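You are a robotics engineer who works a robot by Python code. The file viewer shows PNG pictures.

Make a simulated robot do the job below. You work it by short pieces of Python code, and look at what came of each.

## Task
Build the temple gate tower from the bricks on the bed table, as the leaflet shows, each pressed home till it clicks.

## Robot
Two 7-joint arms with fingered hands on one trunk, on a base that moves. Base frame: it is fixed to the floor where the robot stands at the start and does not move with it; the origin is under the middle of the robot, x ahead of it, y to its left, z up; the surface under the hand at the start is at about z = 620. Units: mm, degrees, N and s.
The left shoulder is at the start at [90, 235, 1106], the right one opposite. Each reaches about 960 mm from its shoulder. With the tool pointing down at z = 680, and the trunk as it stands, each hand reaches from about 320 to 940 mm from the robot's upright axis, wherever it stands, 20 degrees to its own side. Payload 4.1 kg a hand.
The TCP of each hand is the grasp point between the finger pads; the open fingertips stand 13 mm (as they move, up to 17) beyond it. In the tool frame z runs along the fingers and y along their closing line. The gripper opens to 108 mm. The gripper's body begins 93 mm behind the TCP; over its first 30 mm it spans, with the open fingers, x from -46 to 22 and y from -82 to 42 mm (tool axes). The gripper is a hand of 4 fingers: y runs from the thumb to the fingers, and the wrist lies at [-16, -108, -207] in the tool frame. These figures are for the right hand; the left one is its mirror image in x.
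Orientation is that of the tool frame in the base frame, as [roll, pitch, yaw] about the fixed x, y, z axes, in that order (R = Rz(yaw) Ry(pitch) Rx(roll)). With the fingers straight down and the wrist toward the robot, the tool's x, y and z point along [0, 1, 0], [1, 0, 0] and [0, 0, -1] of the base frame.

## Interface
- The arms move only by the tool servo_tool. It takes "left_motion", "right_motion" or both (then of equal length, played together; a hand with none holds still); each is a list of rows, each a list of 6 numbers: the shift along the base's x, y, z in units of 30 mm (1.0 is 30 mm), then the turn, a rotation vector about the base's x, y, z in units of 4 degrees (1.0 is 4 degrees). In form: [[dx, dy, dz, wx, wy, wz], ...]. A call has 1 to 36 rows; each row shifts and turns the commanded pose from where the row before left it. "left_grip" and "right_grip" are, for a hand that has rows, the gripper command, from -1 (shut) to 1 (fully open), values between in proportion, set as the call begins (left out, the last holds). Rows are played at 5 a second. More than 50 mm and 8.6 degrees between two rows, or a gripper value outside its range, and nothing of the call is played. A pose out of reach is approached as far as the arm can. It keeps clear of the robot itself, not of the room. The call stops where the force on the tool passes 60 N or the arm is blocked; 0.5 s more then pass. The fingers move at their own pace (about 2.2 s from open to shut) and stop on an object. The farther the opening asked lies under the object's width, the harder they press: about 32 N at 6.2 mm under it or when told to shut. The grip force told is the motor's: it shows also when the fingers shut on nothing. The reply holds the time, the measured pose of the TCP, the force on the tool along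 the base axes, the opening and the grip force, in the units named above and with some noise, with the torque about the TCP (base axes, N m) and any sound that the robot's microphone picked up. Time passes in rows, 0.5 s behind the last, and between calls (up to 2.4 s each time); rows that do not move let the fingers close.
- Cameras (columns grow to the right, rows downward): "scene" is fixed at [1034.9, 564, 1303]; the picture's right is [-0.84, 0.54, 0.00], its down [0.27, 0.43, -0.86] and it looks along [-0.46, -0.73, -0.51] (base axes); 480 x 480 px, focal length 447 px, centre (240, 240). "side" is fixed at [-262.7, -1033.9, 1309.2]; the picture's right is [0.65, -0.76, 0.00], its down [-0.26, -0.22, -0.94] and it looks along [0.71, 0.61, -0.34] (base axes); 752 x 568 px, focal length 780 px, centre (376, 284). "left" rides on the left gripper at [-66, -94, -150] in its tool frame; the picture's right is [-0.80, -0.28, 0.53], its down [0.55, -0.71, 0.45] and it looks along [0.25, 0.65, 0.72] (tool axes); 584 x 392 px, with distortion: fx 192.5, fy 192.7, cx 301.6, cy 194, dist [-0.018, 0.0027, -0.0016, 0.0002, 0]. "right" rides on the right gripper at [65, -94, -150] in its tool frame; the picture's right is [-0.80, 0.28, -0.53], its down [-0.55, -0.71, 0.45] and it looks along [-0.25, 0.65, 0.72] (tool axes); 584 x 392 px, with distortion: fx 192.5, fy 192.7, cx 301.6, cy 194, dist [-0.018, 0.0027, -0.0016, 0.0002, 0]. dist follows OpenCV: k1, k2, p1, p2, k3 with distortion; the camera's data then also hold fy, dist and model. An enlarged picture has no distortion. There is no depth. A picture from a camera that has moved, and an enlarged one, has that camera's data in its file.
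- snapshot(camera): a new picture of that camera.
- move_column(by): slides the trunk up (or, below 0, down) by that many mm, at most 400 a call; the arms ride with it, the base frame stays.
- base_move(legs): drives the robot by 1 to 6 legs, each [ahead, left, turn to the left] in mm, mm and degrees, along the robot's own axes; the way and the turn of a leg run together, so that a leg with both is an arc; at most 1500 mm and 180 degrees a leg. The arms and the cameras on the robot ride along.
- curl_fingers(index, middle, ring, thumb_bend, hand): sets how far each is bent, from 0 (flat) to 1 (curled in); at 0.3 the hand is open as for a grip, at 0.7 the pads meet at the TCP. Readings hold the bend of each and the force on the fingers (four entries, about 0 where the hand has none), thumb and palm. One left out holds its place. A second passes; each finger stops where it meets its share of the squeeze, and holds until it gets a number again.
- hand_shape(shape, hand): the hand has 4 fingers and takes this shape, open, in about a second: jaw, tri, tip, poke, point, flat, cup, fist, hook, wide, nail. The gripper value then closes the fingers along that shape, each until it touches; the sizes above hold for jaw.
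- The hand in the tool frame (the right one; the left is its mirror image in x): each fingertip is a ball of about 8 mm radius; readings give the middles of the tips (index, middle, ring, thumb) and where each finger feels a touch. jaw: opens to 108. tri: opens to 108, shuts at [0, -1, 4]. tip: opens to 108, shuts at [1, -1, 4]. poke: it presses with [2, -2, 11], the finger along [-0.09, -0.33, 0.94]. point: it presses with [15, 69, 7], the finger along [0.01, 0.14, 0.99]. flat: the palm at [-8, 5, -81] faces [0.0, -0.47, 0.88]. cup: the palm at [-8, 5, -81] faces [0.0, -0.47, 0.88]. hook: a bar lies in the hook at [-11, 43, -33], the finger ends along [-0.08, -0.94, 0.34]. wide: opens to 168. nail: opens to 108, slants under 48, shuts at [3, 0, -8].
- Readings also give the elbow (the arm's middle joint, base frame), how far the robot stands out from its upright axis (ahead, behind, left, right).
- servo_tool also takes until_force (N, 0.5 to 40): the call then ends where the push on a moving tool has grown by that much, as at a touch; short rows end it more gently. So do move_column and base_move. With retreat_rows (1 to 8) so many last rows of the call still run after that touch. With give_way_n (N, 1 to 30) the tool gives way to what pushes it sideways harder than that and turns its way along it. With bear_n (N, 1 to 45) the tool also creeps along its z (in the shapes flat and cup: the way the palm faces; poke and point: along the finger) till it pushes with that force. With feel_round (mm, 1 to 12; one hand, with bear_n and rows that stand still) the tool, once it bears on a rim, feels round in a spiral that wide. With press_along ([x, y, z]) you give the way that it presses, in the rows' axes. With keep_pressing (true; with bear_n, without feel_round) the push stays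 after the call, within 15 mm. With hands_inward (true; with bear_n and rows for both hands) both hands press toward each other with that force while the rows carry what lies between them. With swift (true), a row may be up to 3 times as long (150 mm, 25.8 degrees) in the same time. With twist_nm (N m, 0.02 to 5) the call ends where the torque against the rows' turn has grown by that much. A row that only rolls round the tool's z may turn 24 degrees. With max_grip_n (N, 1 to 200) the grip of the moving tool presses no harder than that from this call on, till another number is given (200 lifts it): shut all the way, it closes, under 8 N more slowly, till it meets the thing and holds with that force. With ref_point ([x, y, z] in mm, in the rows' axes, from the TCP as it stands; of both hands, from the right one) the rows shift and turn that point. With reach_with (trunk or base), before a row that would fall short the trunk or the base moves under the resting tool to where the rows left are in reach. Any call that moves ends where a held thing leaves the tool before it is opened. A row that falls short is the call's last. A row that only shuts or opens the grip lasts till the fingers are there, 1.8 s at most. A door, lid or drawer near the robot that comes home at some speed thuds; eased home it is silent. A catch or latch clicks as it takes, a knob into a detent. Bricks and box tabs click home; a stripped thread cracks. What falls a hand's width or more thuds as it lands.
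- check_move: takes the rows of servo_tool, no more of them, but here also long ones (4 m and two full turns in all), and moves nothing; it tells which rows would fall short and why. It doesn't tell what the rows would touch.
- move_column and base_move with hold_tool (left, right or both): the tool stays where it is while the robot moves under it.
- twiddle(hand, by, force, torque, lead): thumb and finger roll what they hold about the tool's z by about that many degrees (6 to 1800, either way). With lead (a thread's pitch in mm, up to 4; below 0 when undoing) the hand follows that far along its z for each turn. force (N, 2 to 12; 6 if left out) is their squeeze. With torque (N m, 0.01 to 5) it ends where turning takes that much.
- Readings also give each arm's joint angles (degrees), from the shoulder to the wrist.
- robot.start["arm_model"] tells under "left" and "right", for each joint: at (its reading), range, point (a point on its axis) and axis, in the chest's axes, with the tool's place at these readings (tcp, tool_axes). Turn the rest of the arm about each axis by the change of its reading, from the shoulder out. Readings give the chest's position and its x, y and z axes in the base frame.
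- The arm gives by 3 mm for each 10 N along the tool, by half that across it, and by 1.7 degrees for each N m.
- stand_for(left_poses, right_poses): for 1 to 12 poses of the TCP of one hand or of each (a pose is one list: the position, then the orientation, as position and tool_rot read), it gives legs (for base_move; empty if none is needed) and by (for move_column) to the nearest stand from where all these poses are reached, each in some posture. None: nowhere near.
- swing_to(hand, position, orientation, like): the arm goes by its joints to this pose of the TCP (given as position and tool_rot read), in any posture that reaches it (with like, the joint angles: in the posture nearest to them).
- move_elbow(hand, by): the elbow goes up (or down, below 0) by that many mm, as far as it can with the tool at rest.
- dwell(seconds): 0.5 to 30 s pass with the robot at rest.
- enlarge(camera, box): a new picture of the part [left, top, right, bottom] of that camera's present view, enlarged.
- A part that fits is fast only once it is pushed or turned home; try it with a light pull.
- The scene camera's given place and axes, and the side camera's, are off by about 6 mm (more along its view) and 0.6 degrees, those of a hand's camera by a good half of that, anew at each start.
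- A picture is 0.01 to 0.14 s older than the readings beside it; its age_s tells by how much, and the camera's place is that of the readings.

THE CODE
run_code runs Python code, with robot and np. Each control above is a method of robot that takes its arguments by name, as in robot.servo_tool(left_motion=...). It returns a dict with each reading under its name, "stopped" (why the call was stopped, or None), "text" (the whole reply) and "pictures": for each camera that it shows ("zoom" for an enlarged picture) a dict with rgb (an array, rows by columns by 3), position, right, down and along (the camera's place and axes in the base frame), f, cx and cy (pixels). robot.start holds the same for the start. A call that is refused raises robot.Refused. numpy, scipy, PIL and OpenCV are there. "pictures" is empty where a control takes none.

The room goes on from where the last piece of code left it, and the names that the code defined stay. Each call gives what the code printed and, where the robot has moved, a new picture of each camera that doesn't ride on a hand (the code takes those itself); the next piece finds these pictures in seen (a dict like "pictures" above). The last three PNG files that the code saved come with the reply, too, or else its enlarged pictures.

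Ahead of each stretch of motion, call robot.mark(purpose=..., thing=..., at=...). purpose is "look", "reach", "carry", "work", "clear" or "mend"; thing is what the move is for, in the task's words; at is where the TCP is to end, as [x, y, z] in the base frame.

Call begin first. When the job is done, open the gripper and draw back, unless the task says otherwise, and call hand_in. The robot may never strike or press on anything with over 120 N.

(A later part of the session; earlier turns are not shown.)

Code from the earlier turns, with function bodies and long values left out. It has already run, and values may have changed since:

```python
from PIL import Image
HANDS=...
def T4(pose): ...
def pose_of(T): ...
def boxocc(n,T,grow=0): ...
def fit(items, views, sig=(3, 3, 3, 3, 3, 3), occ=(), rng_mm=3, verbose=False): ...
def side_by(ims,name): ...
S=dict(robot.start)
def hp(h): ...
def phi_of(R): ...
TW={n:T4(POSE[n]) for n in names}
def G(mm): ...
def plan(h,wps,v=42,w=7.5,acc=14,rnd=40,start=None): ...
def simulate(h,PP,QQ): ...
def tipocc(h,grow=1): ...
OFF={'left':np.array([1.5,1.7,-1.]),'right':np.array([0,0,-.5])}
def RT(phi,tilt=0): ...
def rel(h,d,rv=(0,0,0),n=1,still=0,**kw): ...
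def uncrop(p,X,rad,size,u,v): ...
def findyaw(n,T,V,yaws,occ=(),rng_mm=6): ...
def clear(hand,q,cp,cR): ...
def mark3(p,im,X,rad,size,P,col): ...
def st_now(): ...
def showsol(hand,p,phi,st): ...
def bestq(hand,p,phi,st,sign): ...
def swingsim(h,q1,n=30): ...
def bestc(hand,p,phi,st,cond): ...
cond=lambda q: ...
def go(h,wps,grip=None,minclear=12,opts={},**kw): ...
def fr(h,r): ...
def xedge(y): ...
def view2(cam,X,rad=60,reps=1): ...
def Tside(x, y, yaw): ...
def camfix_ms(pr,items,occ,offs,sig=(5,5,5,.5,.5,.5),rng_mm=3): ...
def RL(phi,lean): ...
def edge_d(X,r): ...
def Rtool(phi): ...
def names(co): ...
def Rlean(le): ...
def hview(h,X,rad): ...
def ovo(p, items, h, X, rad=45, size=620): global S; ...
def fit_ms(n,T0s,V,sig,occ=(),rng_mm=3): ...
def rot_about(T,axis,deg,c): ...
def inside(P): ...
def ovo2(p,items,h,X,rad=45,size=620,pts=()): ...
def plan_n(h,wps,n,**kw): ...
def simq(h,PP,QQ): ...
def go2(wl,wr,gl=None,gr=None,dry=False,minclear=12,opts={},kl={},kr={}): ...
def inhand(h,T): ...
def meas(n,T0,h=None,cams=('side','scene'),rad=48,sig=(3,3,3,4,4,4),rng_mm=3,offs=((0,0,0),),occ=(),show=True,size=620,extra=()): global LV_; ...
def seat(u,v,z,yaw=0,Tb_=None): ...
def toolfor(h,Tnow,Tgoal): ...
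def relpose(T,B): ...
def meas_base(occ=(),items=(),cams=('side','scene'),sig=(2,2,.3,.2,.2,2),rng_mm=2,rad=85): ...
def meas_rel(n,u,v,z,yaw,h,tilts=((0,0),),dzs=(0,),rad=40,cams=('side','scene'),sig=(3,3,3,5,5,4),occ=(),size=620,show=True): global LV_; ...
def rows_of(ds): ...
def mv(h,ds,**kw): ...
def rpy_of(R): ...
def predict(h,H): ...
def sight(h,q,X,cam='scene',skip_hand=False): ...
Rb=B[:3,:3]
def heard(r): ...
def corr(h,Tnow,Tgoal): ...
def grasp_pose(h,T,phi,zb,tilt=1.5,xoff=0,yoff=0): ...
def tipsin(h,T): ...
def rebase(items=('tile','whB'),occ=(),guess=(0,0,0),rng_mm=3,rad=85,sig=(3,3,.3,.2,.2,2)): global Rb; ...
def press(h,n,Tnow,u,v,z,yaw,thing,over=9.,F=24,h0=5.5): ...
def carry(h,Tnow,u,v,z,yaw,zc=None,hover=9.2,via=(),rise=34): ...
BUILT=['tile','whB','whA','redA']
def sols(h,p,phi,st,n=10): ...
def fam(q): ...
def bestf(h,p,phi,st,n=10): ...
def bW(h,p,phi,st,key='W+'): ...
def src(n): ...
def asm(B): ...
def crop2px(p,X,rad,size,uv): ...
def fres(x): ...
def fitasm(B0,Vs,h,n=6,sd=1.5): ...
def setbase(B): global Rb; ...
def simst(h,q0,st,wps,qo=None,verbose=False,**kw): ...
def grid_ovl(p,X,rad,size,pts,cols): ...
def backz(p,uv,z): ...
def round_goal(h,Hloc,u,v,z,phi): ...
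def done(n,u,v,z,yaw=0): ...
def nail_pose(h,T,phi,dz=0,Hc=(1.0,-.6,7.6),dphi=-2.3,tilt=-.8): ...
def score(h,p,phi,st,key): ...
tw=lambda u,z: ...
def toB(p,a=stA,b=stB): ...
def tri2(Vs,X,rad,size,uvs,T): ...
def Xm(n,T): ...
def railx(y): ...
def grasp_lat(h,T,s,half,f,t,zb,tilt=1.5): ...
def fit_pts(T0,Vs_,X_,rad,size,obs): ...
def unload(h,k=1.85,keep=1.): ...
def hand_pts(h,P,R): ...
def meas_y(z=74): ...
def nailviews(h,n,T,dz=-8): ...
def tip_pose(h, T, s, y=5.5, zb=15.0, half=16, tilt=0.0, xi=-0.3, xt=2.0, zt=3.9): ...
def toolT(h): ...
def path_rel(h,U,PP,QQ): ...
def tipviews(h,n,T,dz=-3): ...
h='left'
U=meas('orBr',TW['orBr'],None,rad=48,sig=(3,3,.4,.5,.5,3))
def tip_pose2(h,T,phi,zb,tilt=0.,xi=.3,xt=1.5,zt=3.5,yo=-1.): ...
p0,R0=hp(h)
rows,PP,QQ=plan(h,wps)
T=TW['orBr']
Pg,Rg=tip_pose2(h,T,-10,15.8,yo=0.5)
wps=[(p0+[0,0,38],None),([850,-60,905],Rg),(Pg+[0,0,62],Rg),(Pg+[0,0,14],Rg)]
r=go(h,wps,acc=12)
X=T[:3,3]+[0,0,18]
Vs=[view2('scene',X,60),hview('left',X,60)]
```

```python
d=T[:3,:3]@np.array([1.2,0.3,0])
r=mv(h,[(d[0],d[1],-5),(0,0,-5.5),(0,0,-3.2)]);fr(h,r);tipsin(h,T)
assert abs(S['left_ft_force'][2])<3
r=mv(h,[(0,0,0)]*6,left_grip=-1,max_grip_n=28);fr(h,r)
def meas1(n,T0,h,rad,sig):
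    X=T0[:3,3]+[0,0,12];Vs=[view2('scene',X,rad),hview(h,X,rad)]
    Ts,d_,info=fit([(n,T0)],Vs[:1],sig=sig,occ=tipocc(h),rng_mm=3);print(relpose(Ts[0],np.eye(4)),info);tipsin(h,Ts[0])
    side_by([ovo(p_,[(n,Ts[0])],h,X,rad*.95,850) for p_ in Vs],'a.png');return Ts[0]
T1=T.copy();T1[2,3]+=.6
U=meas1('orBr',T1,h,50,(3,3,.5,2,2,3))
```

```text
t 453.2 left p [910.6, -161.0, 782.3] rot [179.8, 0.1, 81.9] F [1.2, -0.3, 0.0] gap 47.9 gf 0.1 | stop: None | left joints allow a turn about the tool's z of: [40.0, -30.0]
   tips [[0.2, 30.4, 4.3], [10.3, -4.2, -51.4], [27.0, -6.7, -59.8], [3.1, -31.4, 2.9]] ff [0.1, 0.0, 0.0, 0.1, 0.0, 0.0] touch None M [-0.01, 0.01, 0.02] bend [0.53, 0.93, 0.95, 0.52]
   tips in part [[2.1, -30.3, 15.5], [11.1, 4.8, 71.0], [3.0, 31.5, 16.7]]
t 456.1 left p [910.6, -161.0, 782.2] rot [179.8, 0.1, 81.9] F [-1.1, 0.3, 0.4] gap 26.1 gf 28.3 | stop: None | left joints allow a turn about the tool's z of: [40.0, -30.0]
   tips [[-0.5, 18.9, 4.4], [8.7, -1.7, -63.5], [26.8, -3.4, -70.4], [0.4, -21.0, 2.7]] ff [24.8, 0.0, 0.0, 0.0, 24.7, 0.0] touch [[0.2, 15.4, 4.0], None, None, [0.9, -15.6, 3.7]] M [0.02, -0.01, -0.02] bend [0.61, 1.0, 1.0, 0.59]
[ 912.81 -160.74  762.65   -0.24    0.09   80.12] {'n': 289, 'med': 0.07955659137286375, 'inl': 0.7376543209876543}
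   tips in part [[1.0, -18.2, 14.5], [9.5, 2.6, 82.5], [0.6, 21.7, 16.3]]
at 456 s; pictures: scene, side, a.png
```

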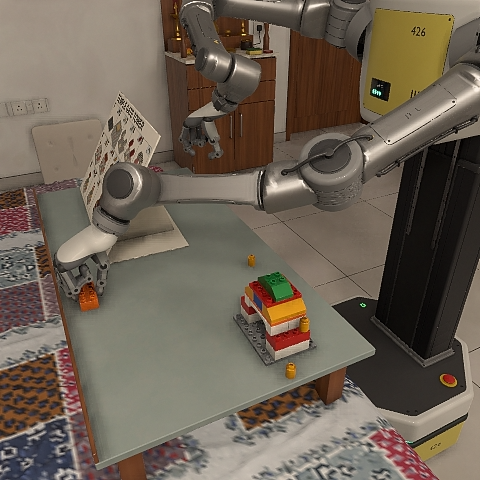

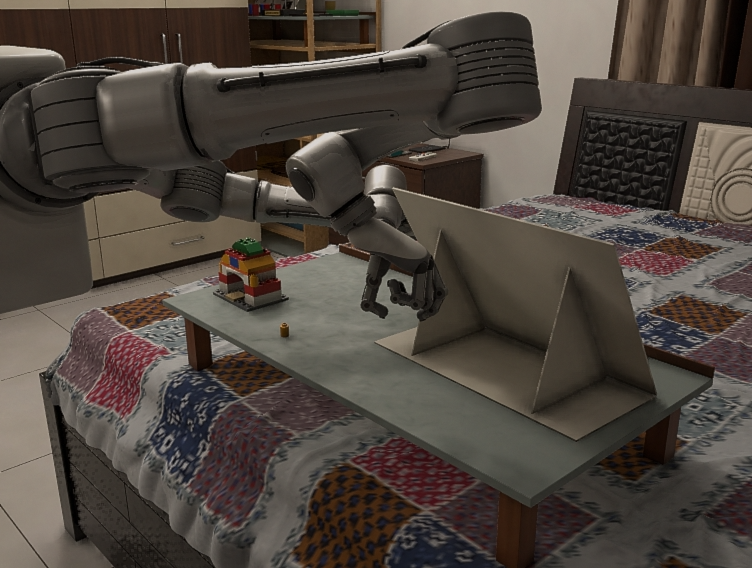

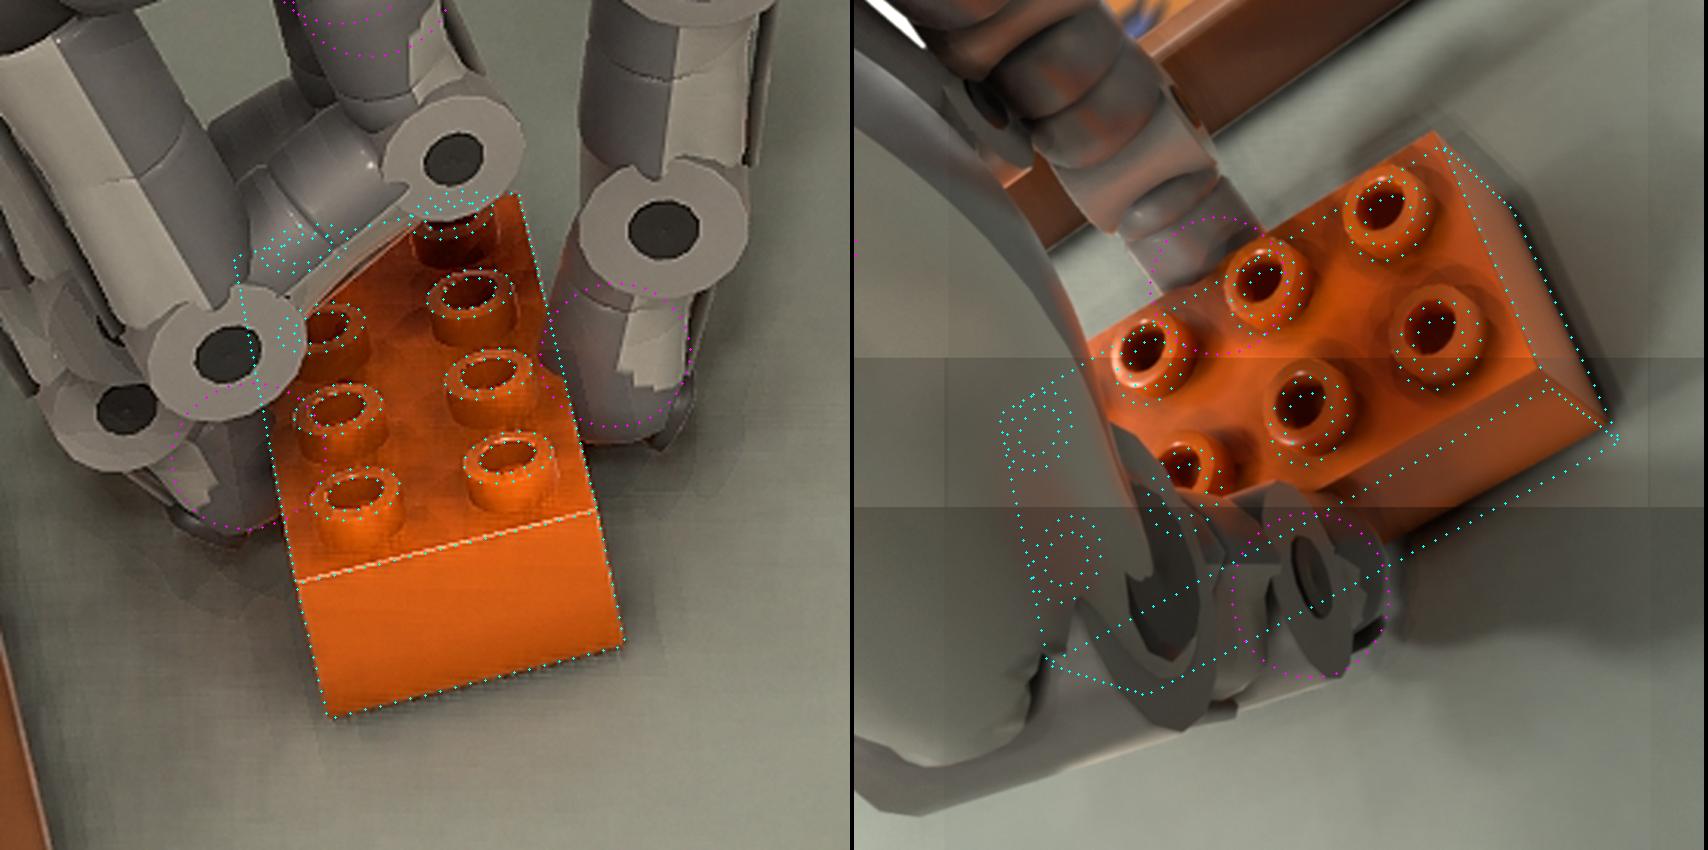

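```python
Vs=rebase(items=tuple(BUILT));setbase(TW['base'])
Pg,Rg=toolfor(h,U,seat(0,0,115.2+9.5,0));p0,R0=hp(h)
wps=[(p0+[0,3,48],None),([835,-50,915],Rg),(Pg+[0,0,18],Rg),(Pg,Rg)]
rows,PP,QQ=plan(h,wps,v=36,w=7.5,acc=10);print(len(rows),simulate(h,PP,QQ),phi_of(Rg));pr_=path_rel(h,U,PP,QQ);print(pr_.tolist())
robot.mark(purpose='carry',thing='orange 2x4 brick',at=[float(a) for a in Pg])
assert all(z>130 for u,v,z,_ in pr_ if 5<np.hypot(u,v)<100)
r=go(h,wps,v=36,w=7.5,acc=10);fr(h,r)
U=meas_rel('orBr',0,0,124.7,0,h,tilts=((0,0),(0,6),(0,-6)),dzs=(0,-2.5),rad=48,cams=('side','scene','left'));tipsin(h,U)
```

```text
base [670.83 106.31 762.06  82.07] d [ 0.81  0.09  0.01  0.03  0.07 -0.24] inl 0.63 n 5081
16 {'clear': 33, 'margin': 12, 'ok': True, 'other': 185, 'q': array([ 28.,  50., -32., 132.,  31., -94.,  58.])} -6.151077312793523
[[-231.0, -277.0, 1.0, -2.0], [-231.0, -276.0, 8.0, -2.0], [-230.0, -276.0, 26.0, -2.0], [-223.0, -271.0, 49.0, -2.0], [-204.0, -253.0, 70.0, -1.0], [-182.0, -233.0, 89.0, -1.0], [-160.0, -213.0, 108.0, -1.0], [-139.0, -192.0, 125.0, -0.0], [-118.0, -167.0, 134.0, 0.0], [-98.0, -138.0, 136.0, 0.0], [-77.0, -110.0, 137.0, 0.0], [-57.0, -81.0, 139.0, 0.0], [-37.0, -52.0, 140.0, 0.0], [-17.0, -24.0, 142.0, 0.0], [-2.0, -4.0, 142.0, 0.0], [-0.0, 0.0, 131.0, 0.0], [-0.0, 0.0, 125.0, 0.0]]
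t 460.6 left p [668.8, 105.8, 907.3] rot [179.9, 0.1, 83.7] F [-1.0, -0.6, 0.0] gap 25.2 gf 27.5 | stop: None | left joints allow a turn about the tool's z of: [240.0, -30.0]
   err [-0.13  0.19 -1.  ] q [29.6, 51.8, -34.3, 132.8, 31.6, -92.9, 60.3] clear 152 sim 33
   tips [[-0.5, 18.9, 4.4], [8.7, -1.7, -63.5], [26.8, -3.4, -70.4], [0.4, -21.0, 2.7]] ff [25.3, 0.1, 0.0, 0.0, 25.2, 0.0] touch [[-0.7, 14.7, 3.5], None, None, [1.4, -15.8, 2.8]] M [-0.02, -0.01, 0.01] bend [0.61, 1.0, 1.0, 0.59]
   orBr off seat (u,v,z,rx,ry,rz) [-0.08  0.37  0.53  1.3  -0.35 -0.56] inl 0.60 n 587
   tips in part [[1.1, -18.4, 15.5], [10.0, 4.2, 82.8], [0.5, 21.5, 16.2]]
at 461 s; pictures: scene, side, a.png
```

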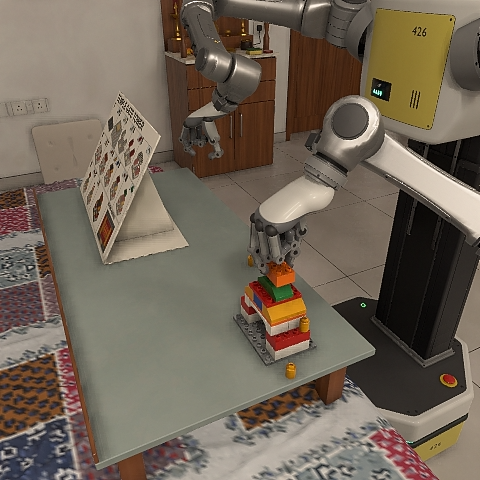

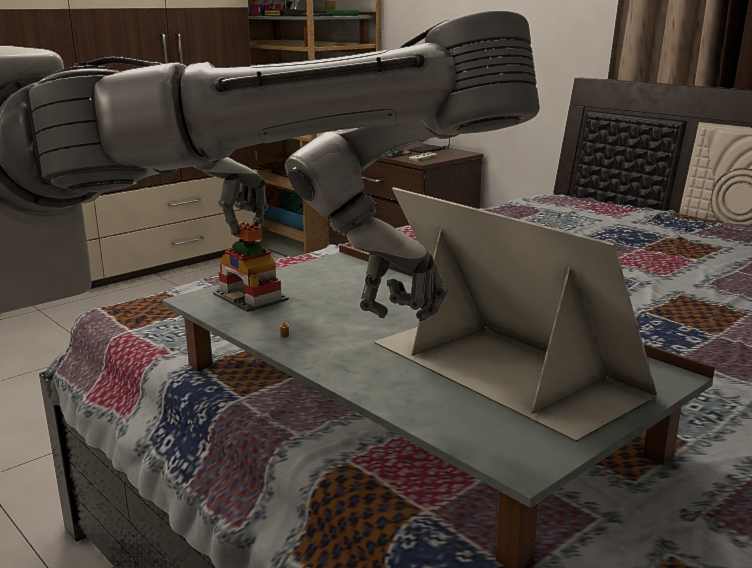

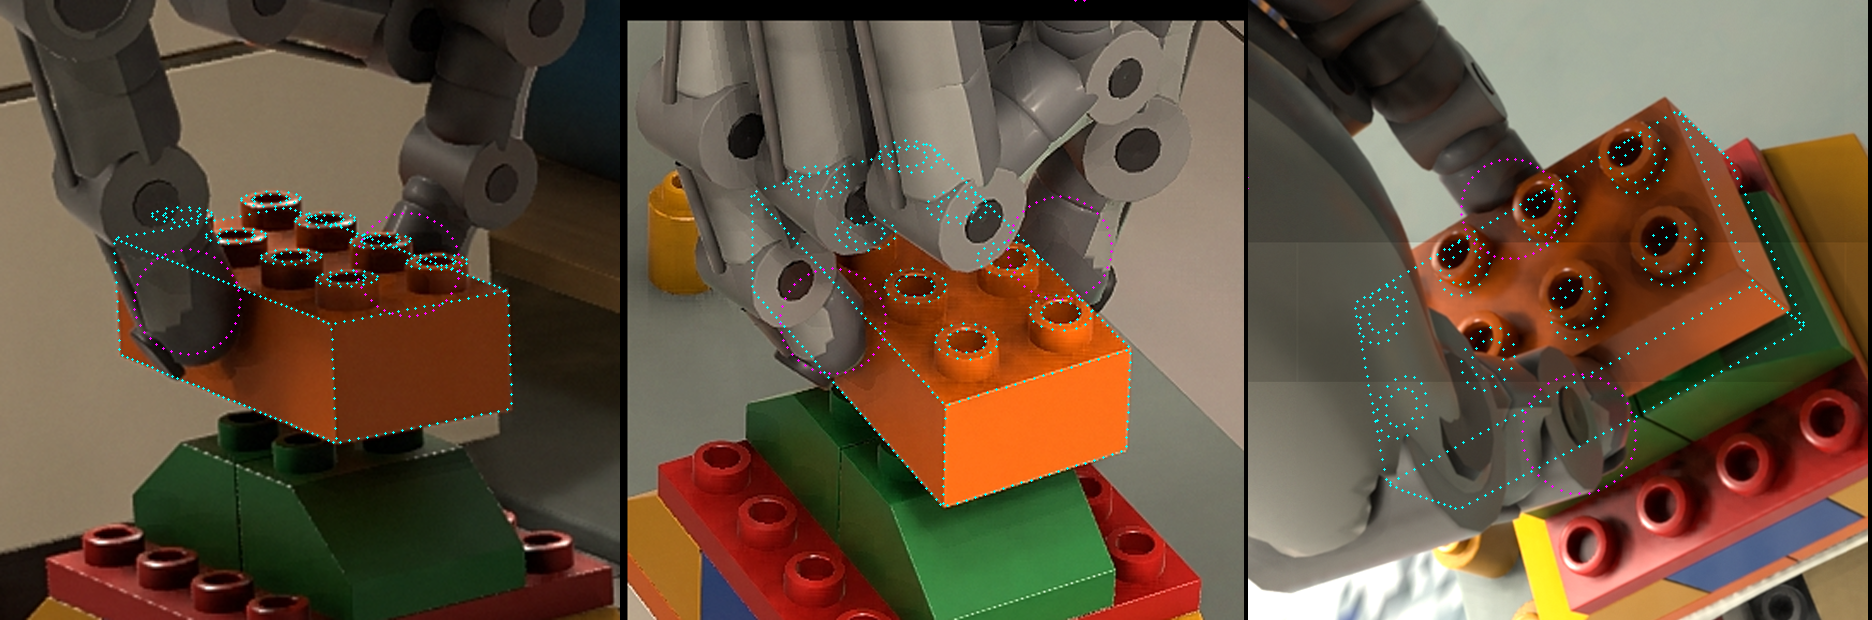

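```python
import glob,os
print([f for f in sorted(glob.glob('*.png')) if not f[0].isdigit()])
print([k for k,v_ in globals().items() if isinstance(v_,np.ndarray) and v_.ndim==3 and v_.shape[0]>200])
z=robot.enlarge(camera='scene',box=[70,85,170,215])['pictures']['zoom']['rgb']
Image.fromarray(z).resize((z.shape[1]*2,z.shape[0]*2),Image.LANCZOS).save('a.png')
```

```text
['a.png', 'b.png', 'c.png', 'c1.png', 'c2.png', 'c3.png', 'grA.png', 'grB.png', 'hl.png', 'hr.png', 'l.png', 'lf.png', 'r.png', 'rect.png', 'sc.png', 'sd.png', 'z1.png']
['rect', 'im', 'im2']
at 461 s; pictures: a.png
```

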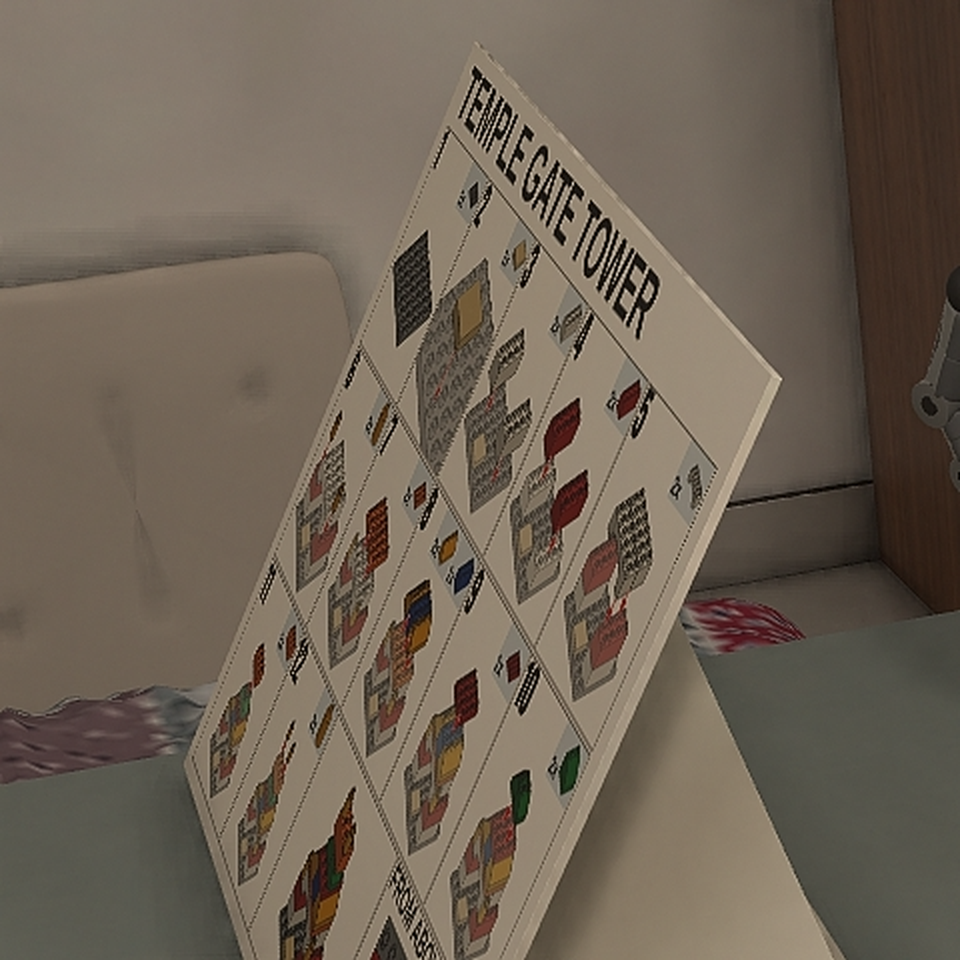

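```python
print(os.getcwd())
for f in ('lf.png','rect.png'):
    i_=Image.open(f);print(f,i_.size);i_.copy().save('v_'+f)
print(hp('left')[0],relpose(U,TW['base']))
```

```text
/workdir/runs/start0
lf.png (600, 1170)
rect.png (1600, 1133)
[668.8 105.8 907.3] [ -0.08   0.37 125.23   1.3   -0.35  -0.56]
at 461 s; pictures: v_lf.png, v_rect.png
```

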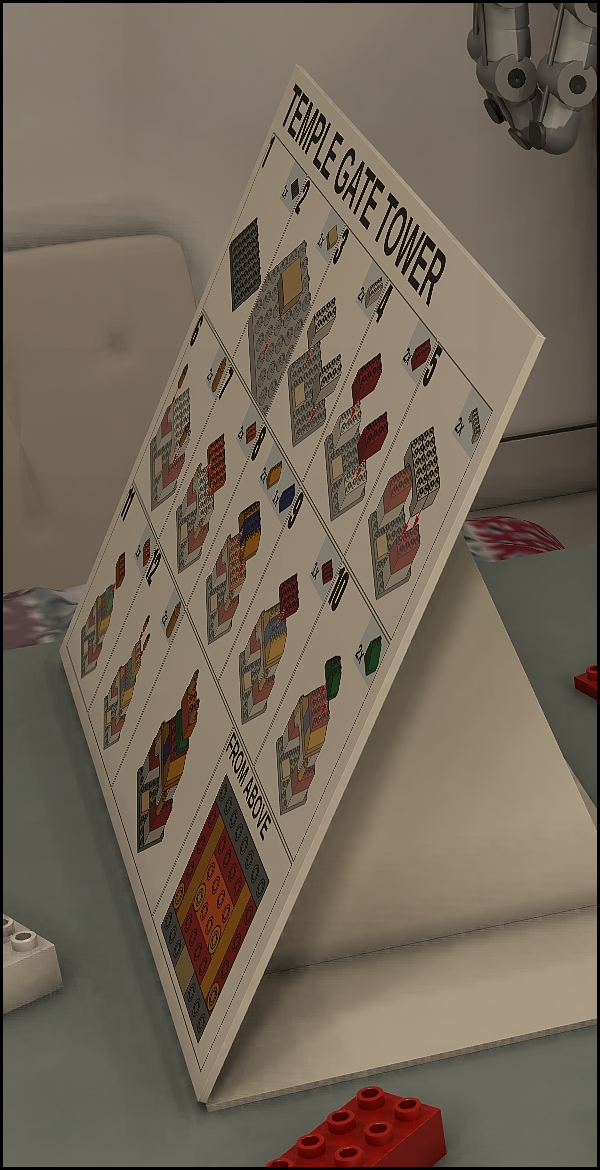

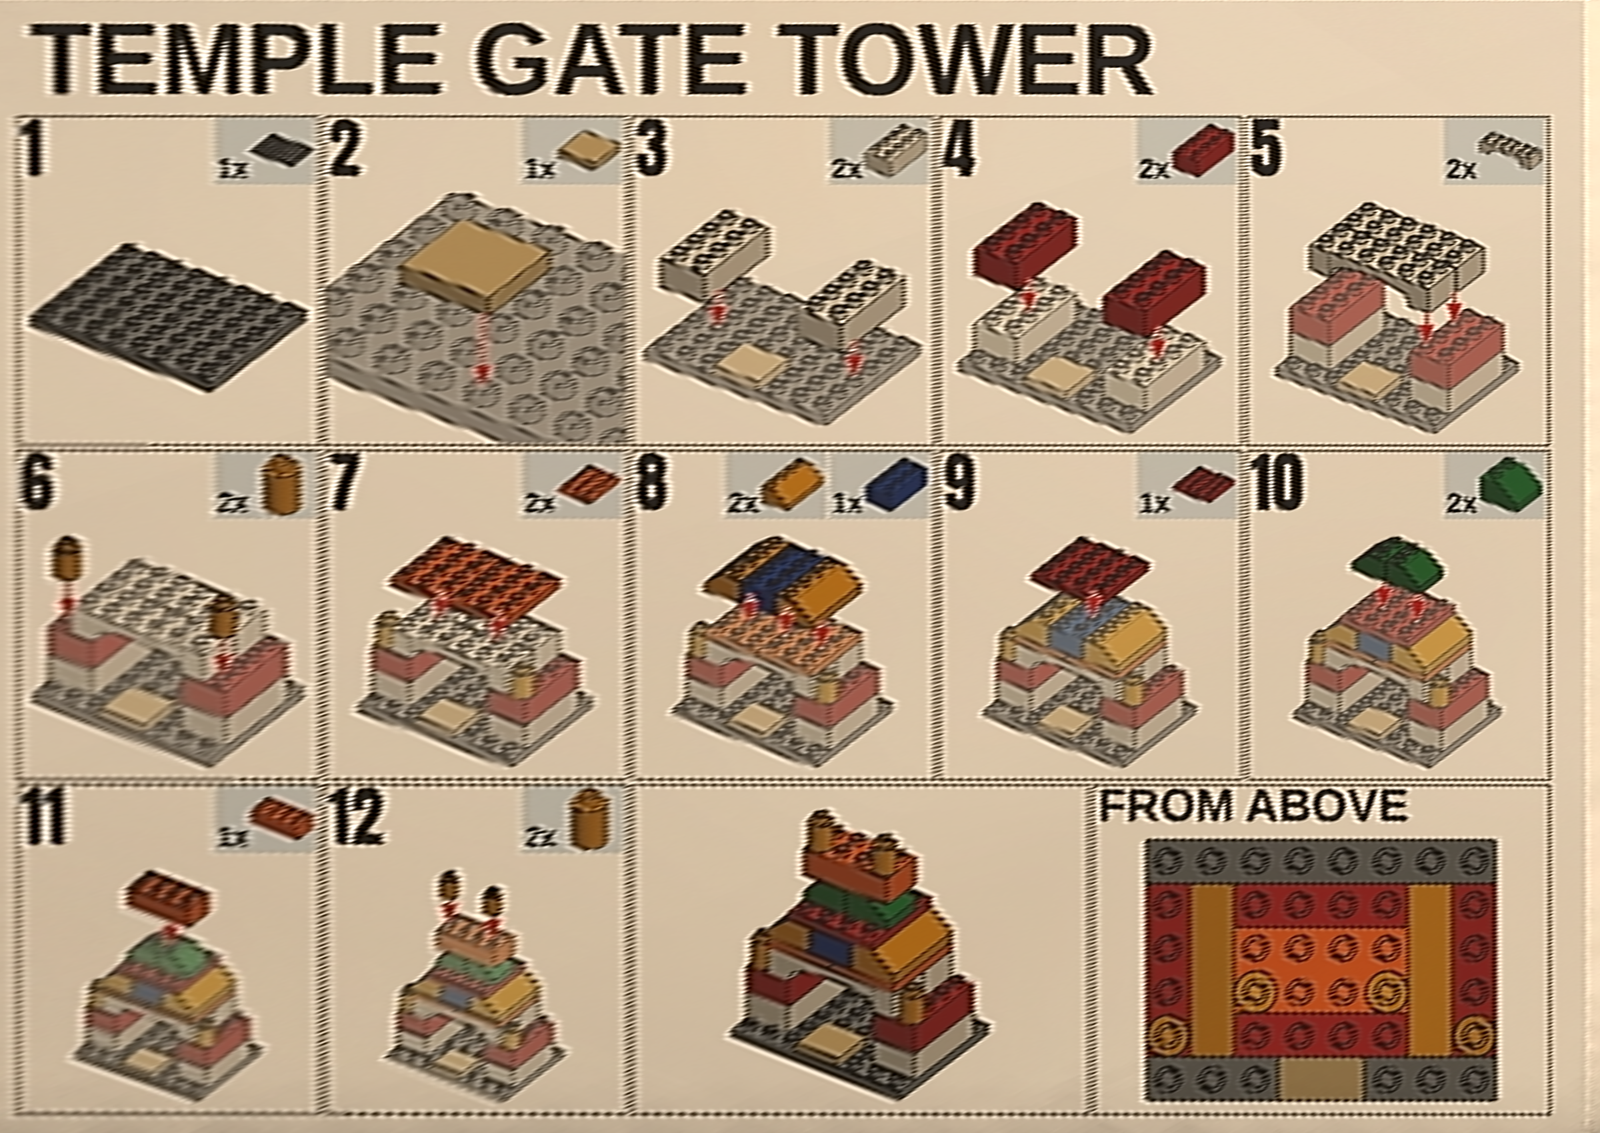

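```python
h='left'
r=press(h,'orBr',U,0,0,115.2,0,'orange 2x4 brick',over=9.5,F=25,h0=6)
U=meas_rel('orBr',0,0,115.2,0,h,tilts=((0,0),(0,3),(0,-3)),dzs=(0,2,3.5),rad=48,cams=('side','scene','left'));tipsin(h,U)
```

```text
t 462.1 left p [667.0, 105.5, 895.1] rot [178.3, 0.6, 84.4] F [-1.4, 2.5, 18.1] gap 26.3 gf 28.1 | stop: None | left joints allow a turn about the tool's z of: [250.0, -90.0] heard: click
   tips [[-0.9, 18.6, 4.2], [8.7, -1.7, -63.5], [26.8, -3.4, -70.4], [2.1, -20.6, 2.0]] ff [27.4, 0.0, 0.1, 0.0, 28.9, 0.0] touch [[-1.1, 15.9, 3.5], None, None, [1.3, -16.0, 2.8]] M [0.01, 0.02, 0.06] bend [0.61, 1.0, 1.0, 0.59]
   ['heard: click']
   orBr off seat (u,v,z,rx,ry,rz) [ 0.07 -0.11 -0.05  0.02 -0.3  -0.15] inl 0.60 n 547
   tips in part [[0.1, -16.3, 13.7], [9.7, 6.4, 80.6], [1.4, 23.0, 14.7]]
at 462 s; pictures: scene, side, a.png
```

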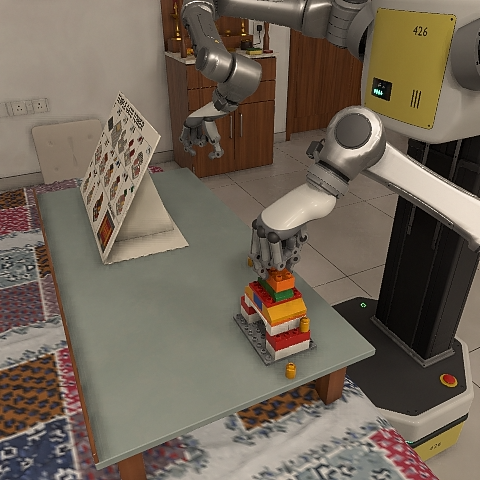

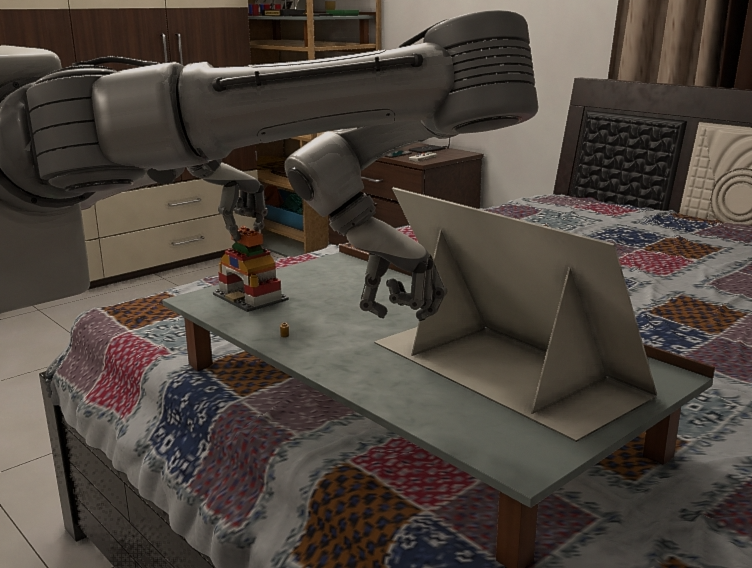

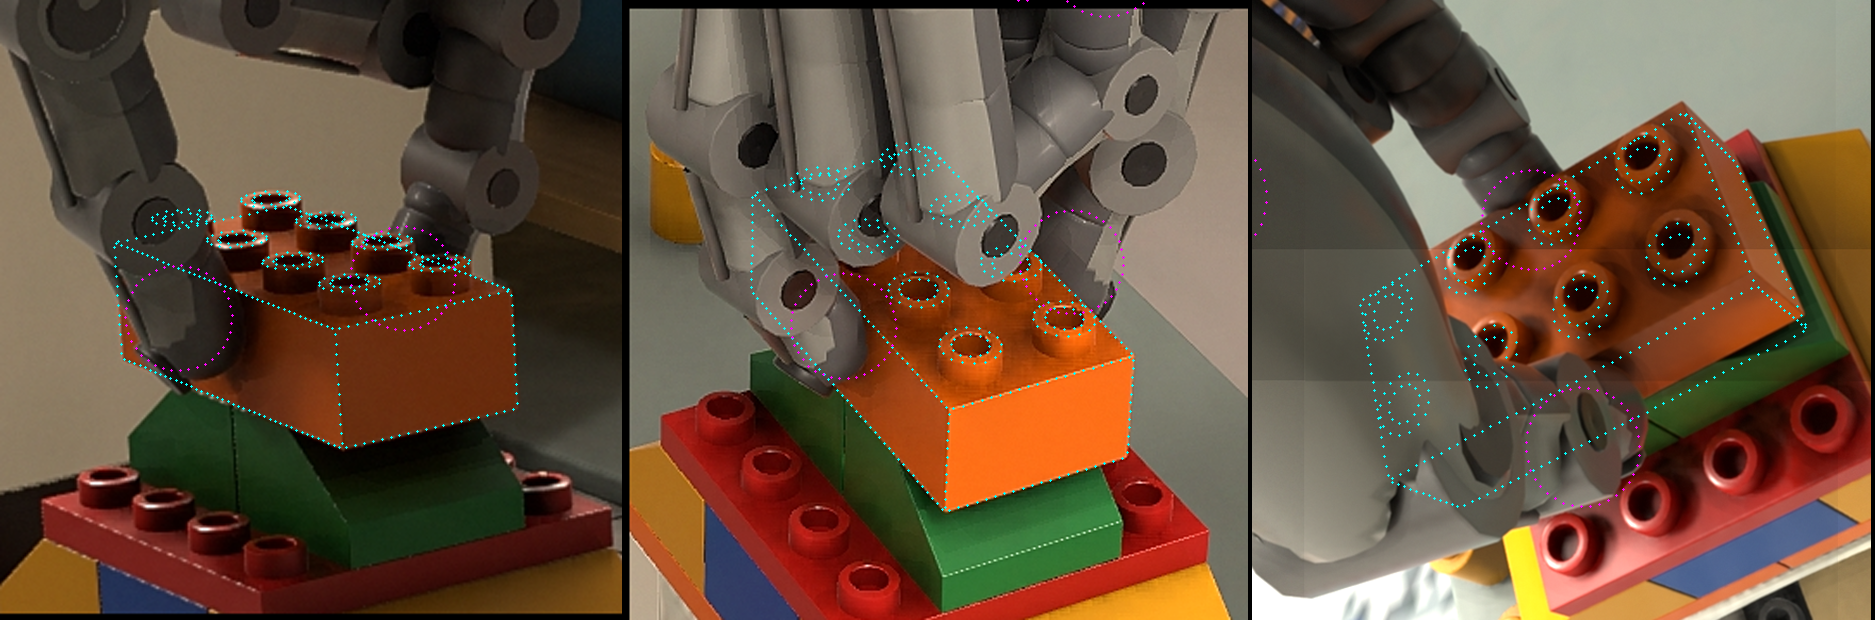

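```python
done('orBr',0,0,115.2,0)
h='left'
robot.mark(purpose='clear',thing='orange 2x4 brick',at=[float(a) for a in hp(h)[0]+[0,0,40]])
unload(h,keep=1.0)
r=mv(h,[(0,0,0),(0,0,0),(0,0,1.5),(0,0,4)],left_grip=G(44),max_grip_n=200);fr(h,r)
Vs=rebase(items=tuple(BUILT),occ=tipocc(h));setbase(TW['base'])
U=meas('r1',TW['r1'],None,rad=25,sig=(3,3,.1,.2,.2,.1),size=450);print(pose_of(TW['r1']),relpose(U,TW['base'])[:3])
Hl=np.array([.9,-.6,20.3])
phi=-15;Rg=Rtool(phi);Pg=U[:3,3]-Rg@Hl-OFF[h];print(Pg)
p0,R0=hp(h)
wps=[(p0+[0,0,32],None),(np.r_[Pg[:2]+[0,6],p0[2]+28],Rg),(Pg+[0,0,12],Rg)]
rows,PP,QQ=plan(h,wps,acc=12,rnd=25);print(len(rows),simulate(h,PP,QQ));print(((PP+OFF[h]-TW['base'][:3,3])@Rb).round().tolist())
print(HANDS)
M=np.eye(4);C=HANDS[:,:3]*[-1,1,1]@Rg.T+Pg;L=(C-TW['base'][:3,3])@Rb
boxes=[([-64,-32,0],[64,32,70]),([-48,-32,0],[48,32,85]),([-32,-32,0],[32,32,101]),([-32,-16,0],[32,16,139])]
def handclear(P,R,extra=()):
    C=HANDS[:,:3]*[-1,1,1]@R.T+P+OFF['left'];L=(C-TW['base'][:3,3])@Rb
    return np.min([np.linalg.norm(L-np.clip(L,a,b),axis=1)-HANDS[:,3] for a,b in boxes+list(extra)],axis=0).round()
print(handclear(Pg,Rg));print([handclear(p,R).min() for p,R in zip(PP,QQ)])
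```

```text
t 463.0 left p [669.3, 105.5, 896.9] rot [178.7, 0.6, 84.4] F [0.2, 1.9, 1.9] gap 25.7 gf 27.8 | stop: None | left joints allow a turn about the tool's z of: [250.0, -30.0]
t 465.3 left p [668.6, 104.5, 901.1] rot [178.8, 0.5, 84.4] F [0.6, 1.0, -0.2] gap 44.8 gf 0.1 | stop: None | left joints allow a turn about the tool's z of: [250.0, -30.0]
   tips [[-0.7, 29.7, 3.8], [9.0, -4.2, -51.1], [26.9, -7.7, -60.9], [1.1, -30.1, 3.0]] ff [0.0, 0.0, 0.0, 0.1, 0.0, 0.0] touch None M [0.01, 0.03, 0.01] bend [0.53, 0.93, 0.95, 0.53]
   base [670.37 104.54 762.06  77.99] d [-0.46 -1.77  0.01  0.03  0.08 -4.07] inl 0.65 n 5004
   r1 at [706.05 198.33 762.03] rpy [-0.  0.  0.] inl 0.42 n 146
[706.02 198.27 762.02   0.  ] [ 99.16 -15.39  -0.02]
[704.8  196.01 782.93]
10 {'clear': 37, 'margin': 11, 'ok': True, 'other': 291, 'q': array([ 17.,  54., -30., 116.,  34., -66.,  38.])}
[[1.0, 0.0, 138.0], [1.0, 0.0, 147.0], [4.0, 0.0, 165.0], [29.0, -4.0, 169.0], [68.0, -9.0, 168.0], [99.0, -14.0, 159.0], [102.0, -15.0, 125.0], [101.0, -15.0, 86.0], [99.0, -16.0, 57.0], [99.0, -16.0, 39.0], [98.0, -16.0, 32.0]]
[[ -16.  -55. -136.   42.]
 [ -14.  -30. -108.   32.]
 [ -12.    0.  -95.   30.]
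 [ -12.   25.  -80.   28.]
 [ -30.   25.  -75.   20.]
 [  65.  -94. -150.   22.]
 [  35.  -80. -150.   18.]]
[48. 45. 35. 27. 49. 51. 51.]
[np.float64(52.0), np.float64(61.0), np.float64(78.0), np.float64(84.0), np.float64(93.0), np.float64(101.0), np.float64(79.0), np.float64(59.0), np.float64(50.0), np.float64(39.0), np.float64(34.0)]
at 465 s; pictures: scene, side, a.png
```

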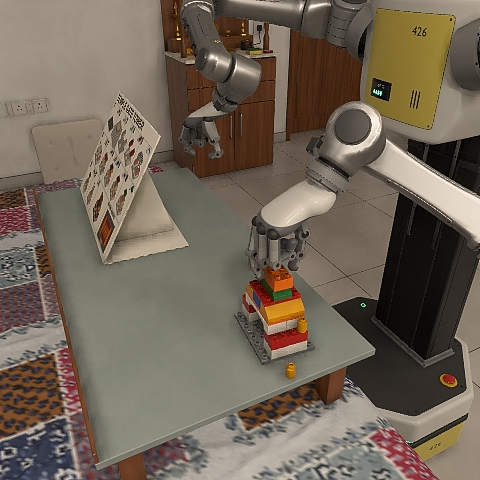

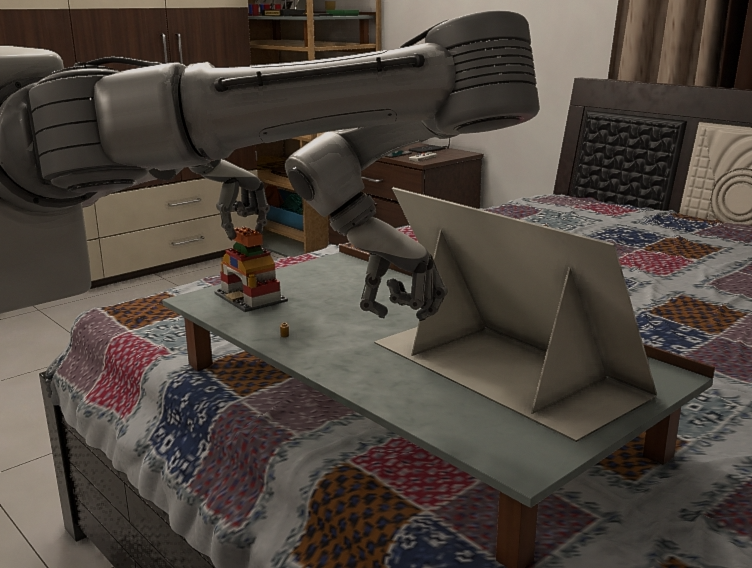

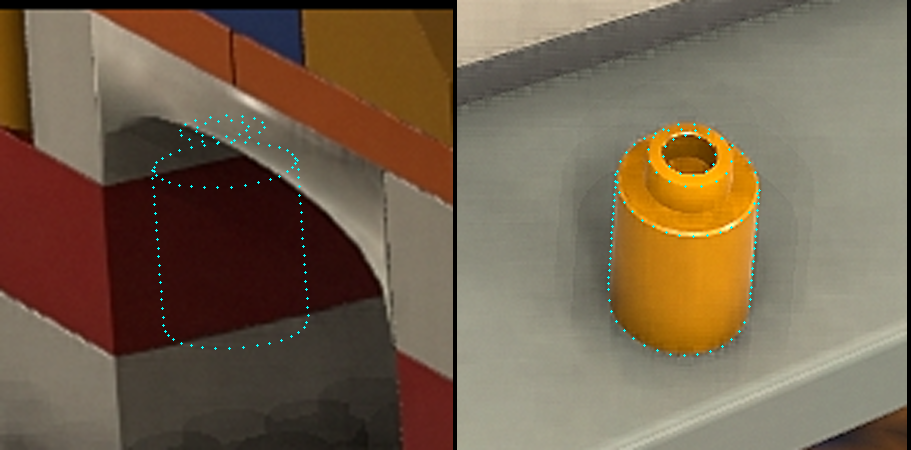

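```python
TW['r1']=U;T=U
wps=[(p0+[0,0,32],None),(np.r_[Pg[:2]+[0,4],p0[2]+28],Rg),(Pg+[0,0,.5],Rg)]
robot.mark(purpose='reach',thing='round yellow brick',at=[float(a) for a in Pg])
r=go(h,wps,acc=12,rnd=25);fr(h,r)
def inround(h,T):
    p,R=hp(h);print('   round in tool',((T[:3,3]-p-OFF[h])@R).round(1))
inround(h,T)
X=T[:3,3]+[0,0,15]
Vs=[view2('scene',X,42),hview('left',X,42)]
side_by([ovo(p_,[('r1',T)],h,X,40,800) for p_ in Vs],'a.png')
```

```text
t 467.7 left p [704.0, 196.2, 783.5] rot [179.8, -0.1, 75.0] F [-0.3, 0.0, 0.0] gap 44.8 gf 0.1 | stop: None | left joints allow a turn about the tool's z of: [210.0, -210.0]
   err [ 0.8  -0.19 -0.07] q [15.3, 53.6, -29.3, 115.3, 32.0, -64.8, 37.9] clear 33 sim 30
   tips [[-0.7, 29.7, 3.8], [9.0, -4.2, -51.1], [26.9, -7.7, -60.9], [1.1, -30.1, 3.0]] ff [0.0, 0.0, 0.1, 0.0, 0.0, 0.0] touch None M [-0.01, 0.03, 0.03] bend [0.53, 0.93, 0.95, 0.53]
   round in tool [ 0.9  0.1 20.9]
at 468 s; pictures: scene, side, a.png
```

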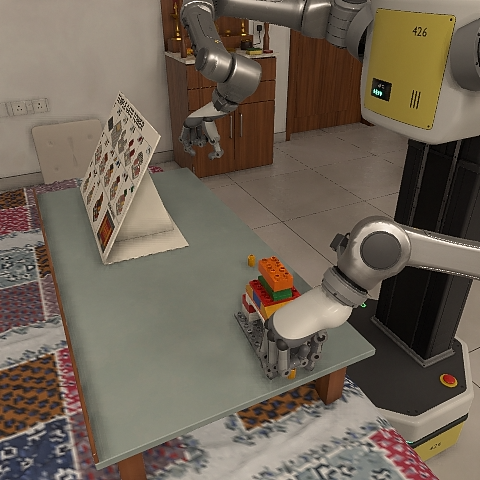

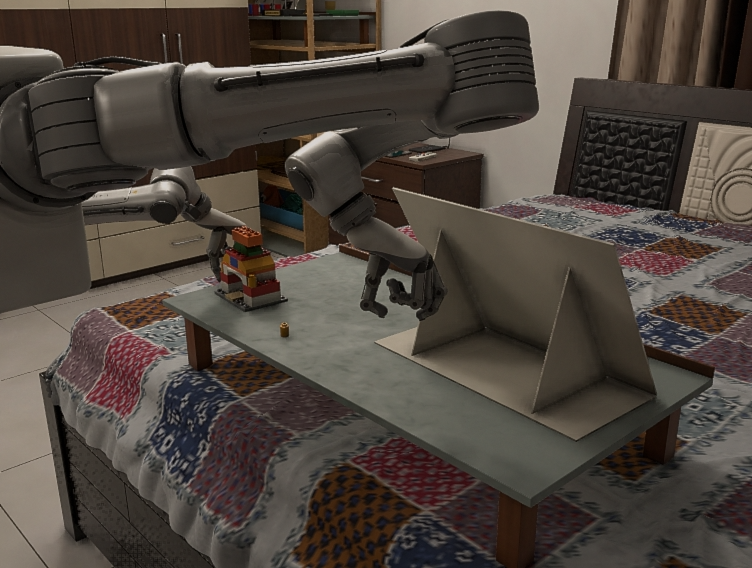

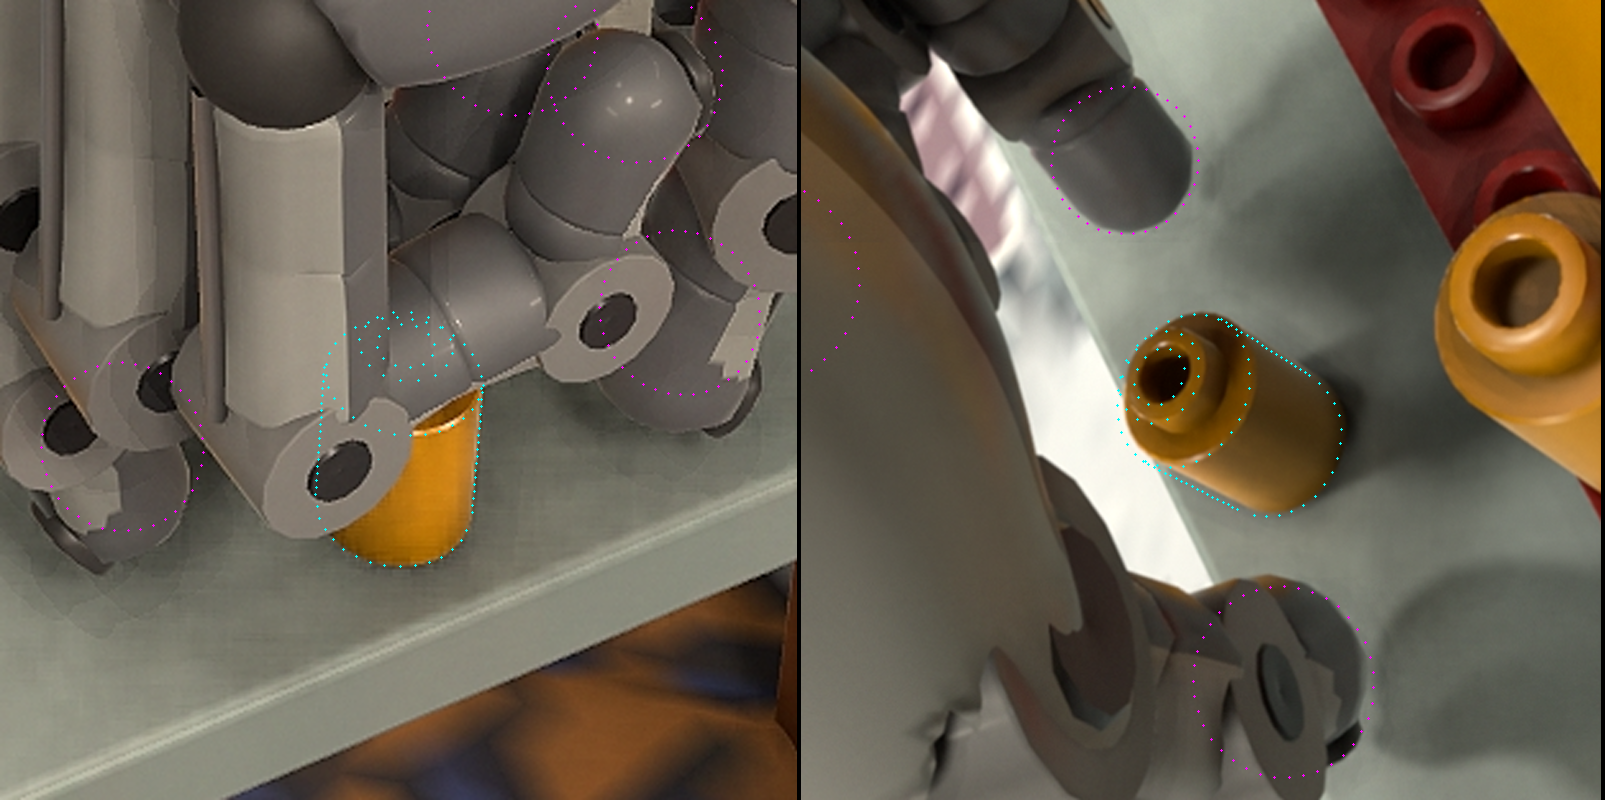

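```python
r=mv(h,[(0,0,1.3)]+[(0,0,0)]*8,left_grip=G(8),max_grip_n=7);fr(h,r);inround(h,T)
Vs=[view2('scene',X,42),hview('left',X,42)]
side_by([ovo(p_,[('r1',T)],h,X,40,800) for p_ in Vs],'a.png')
```

```text
t 470.0 left p [704.0, 197.5, 784.7] rot [179.8, -0.2, 75.0] F [0.3, -0.5, -0.5] gap 13.8 gf 7.4 | stop: None | left joints allow a turn about the tool's z of: [210.0, -210.0]
   tips [[-0.9, 12.9, 4.8], [9.3, -3.9, -62.5], [26.7, -5.7, -70.2], [0.1, -14.6, 3.4]] ff [5.9, 0.0, 0.0, 0.0, 5.8, 0.0] touch [[-0.7, 7.5, 3.5], None, None, [-0.4, -8.0, 3.0]] M [-0.03, 0.02, 0.0] bend [0.66, 1.0, 1.0, 0.65]
   round in tool [-0.4  0.5 22.1]
at 470 s; pictures: scene, side, a.png
```

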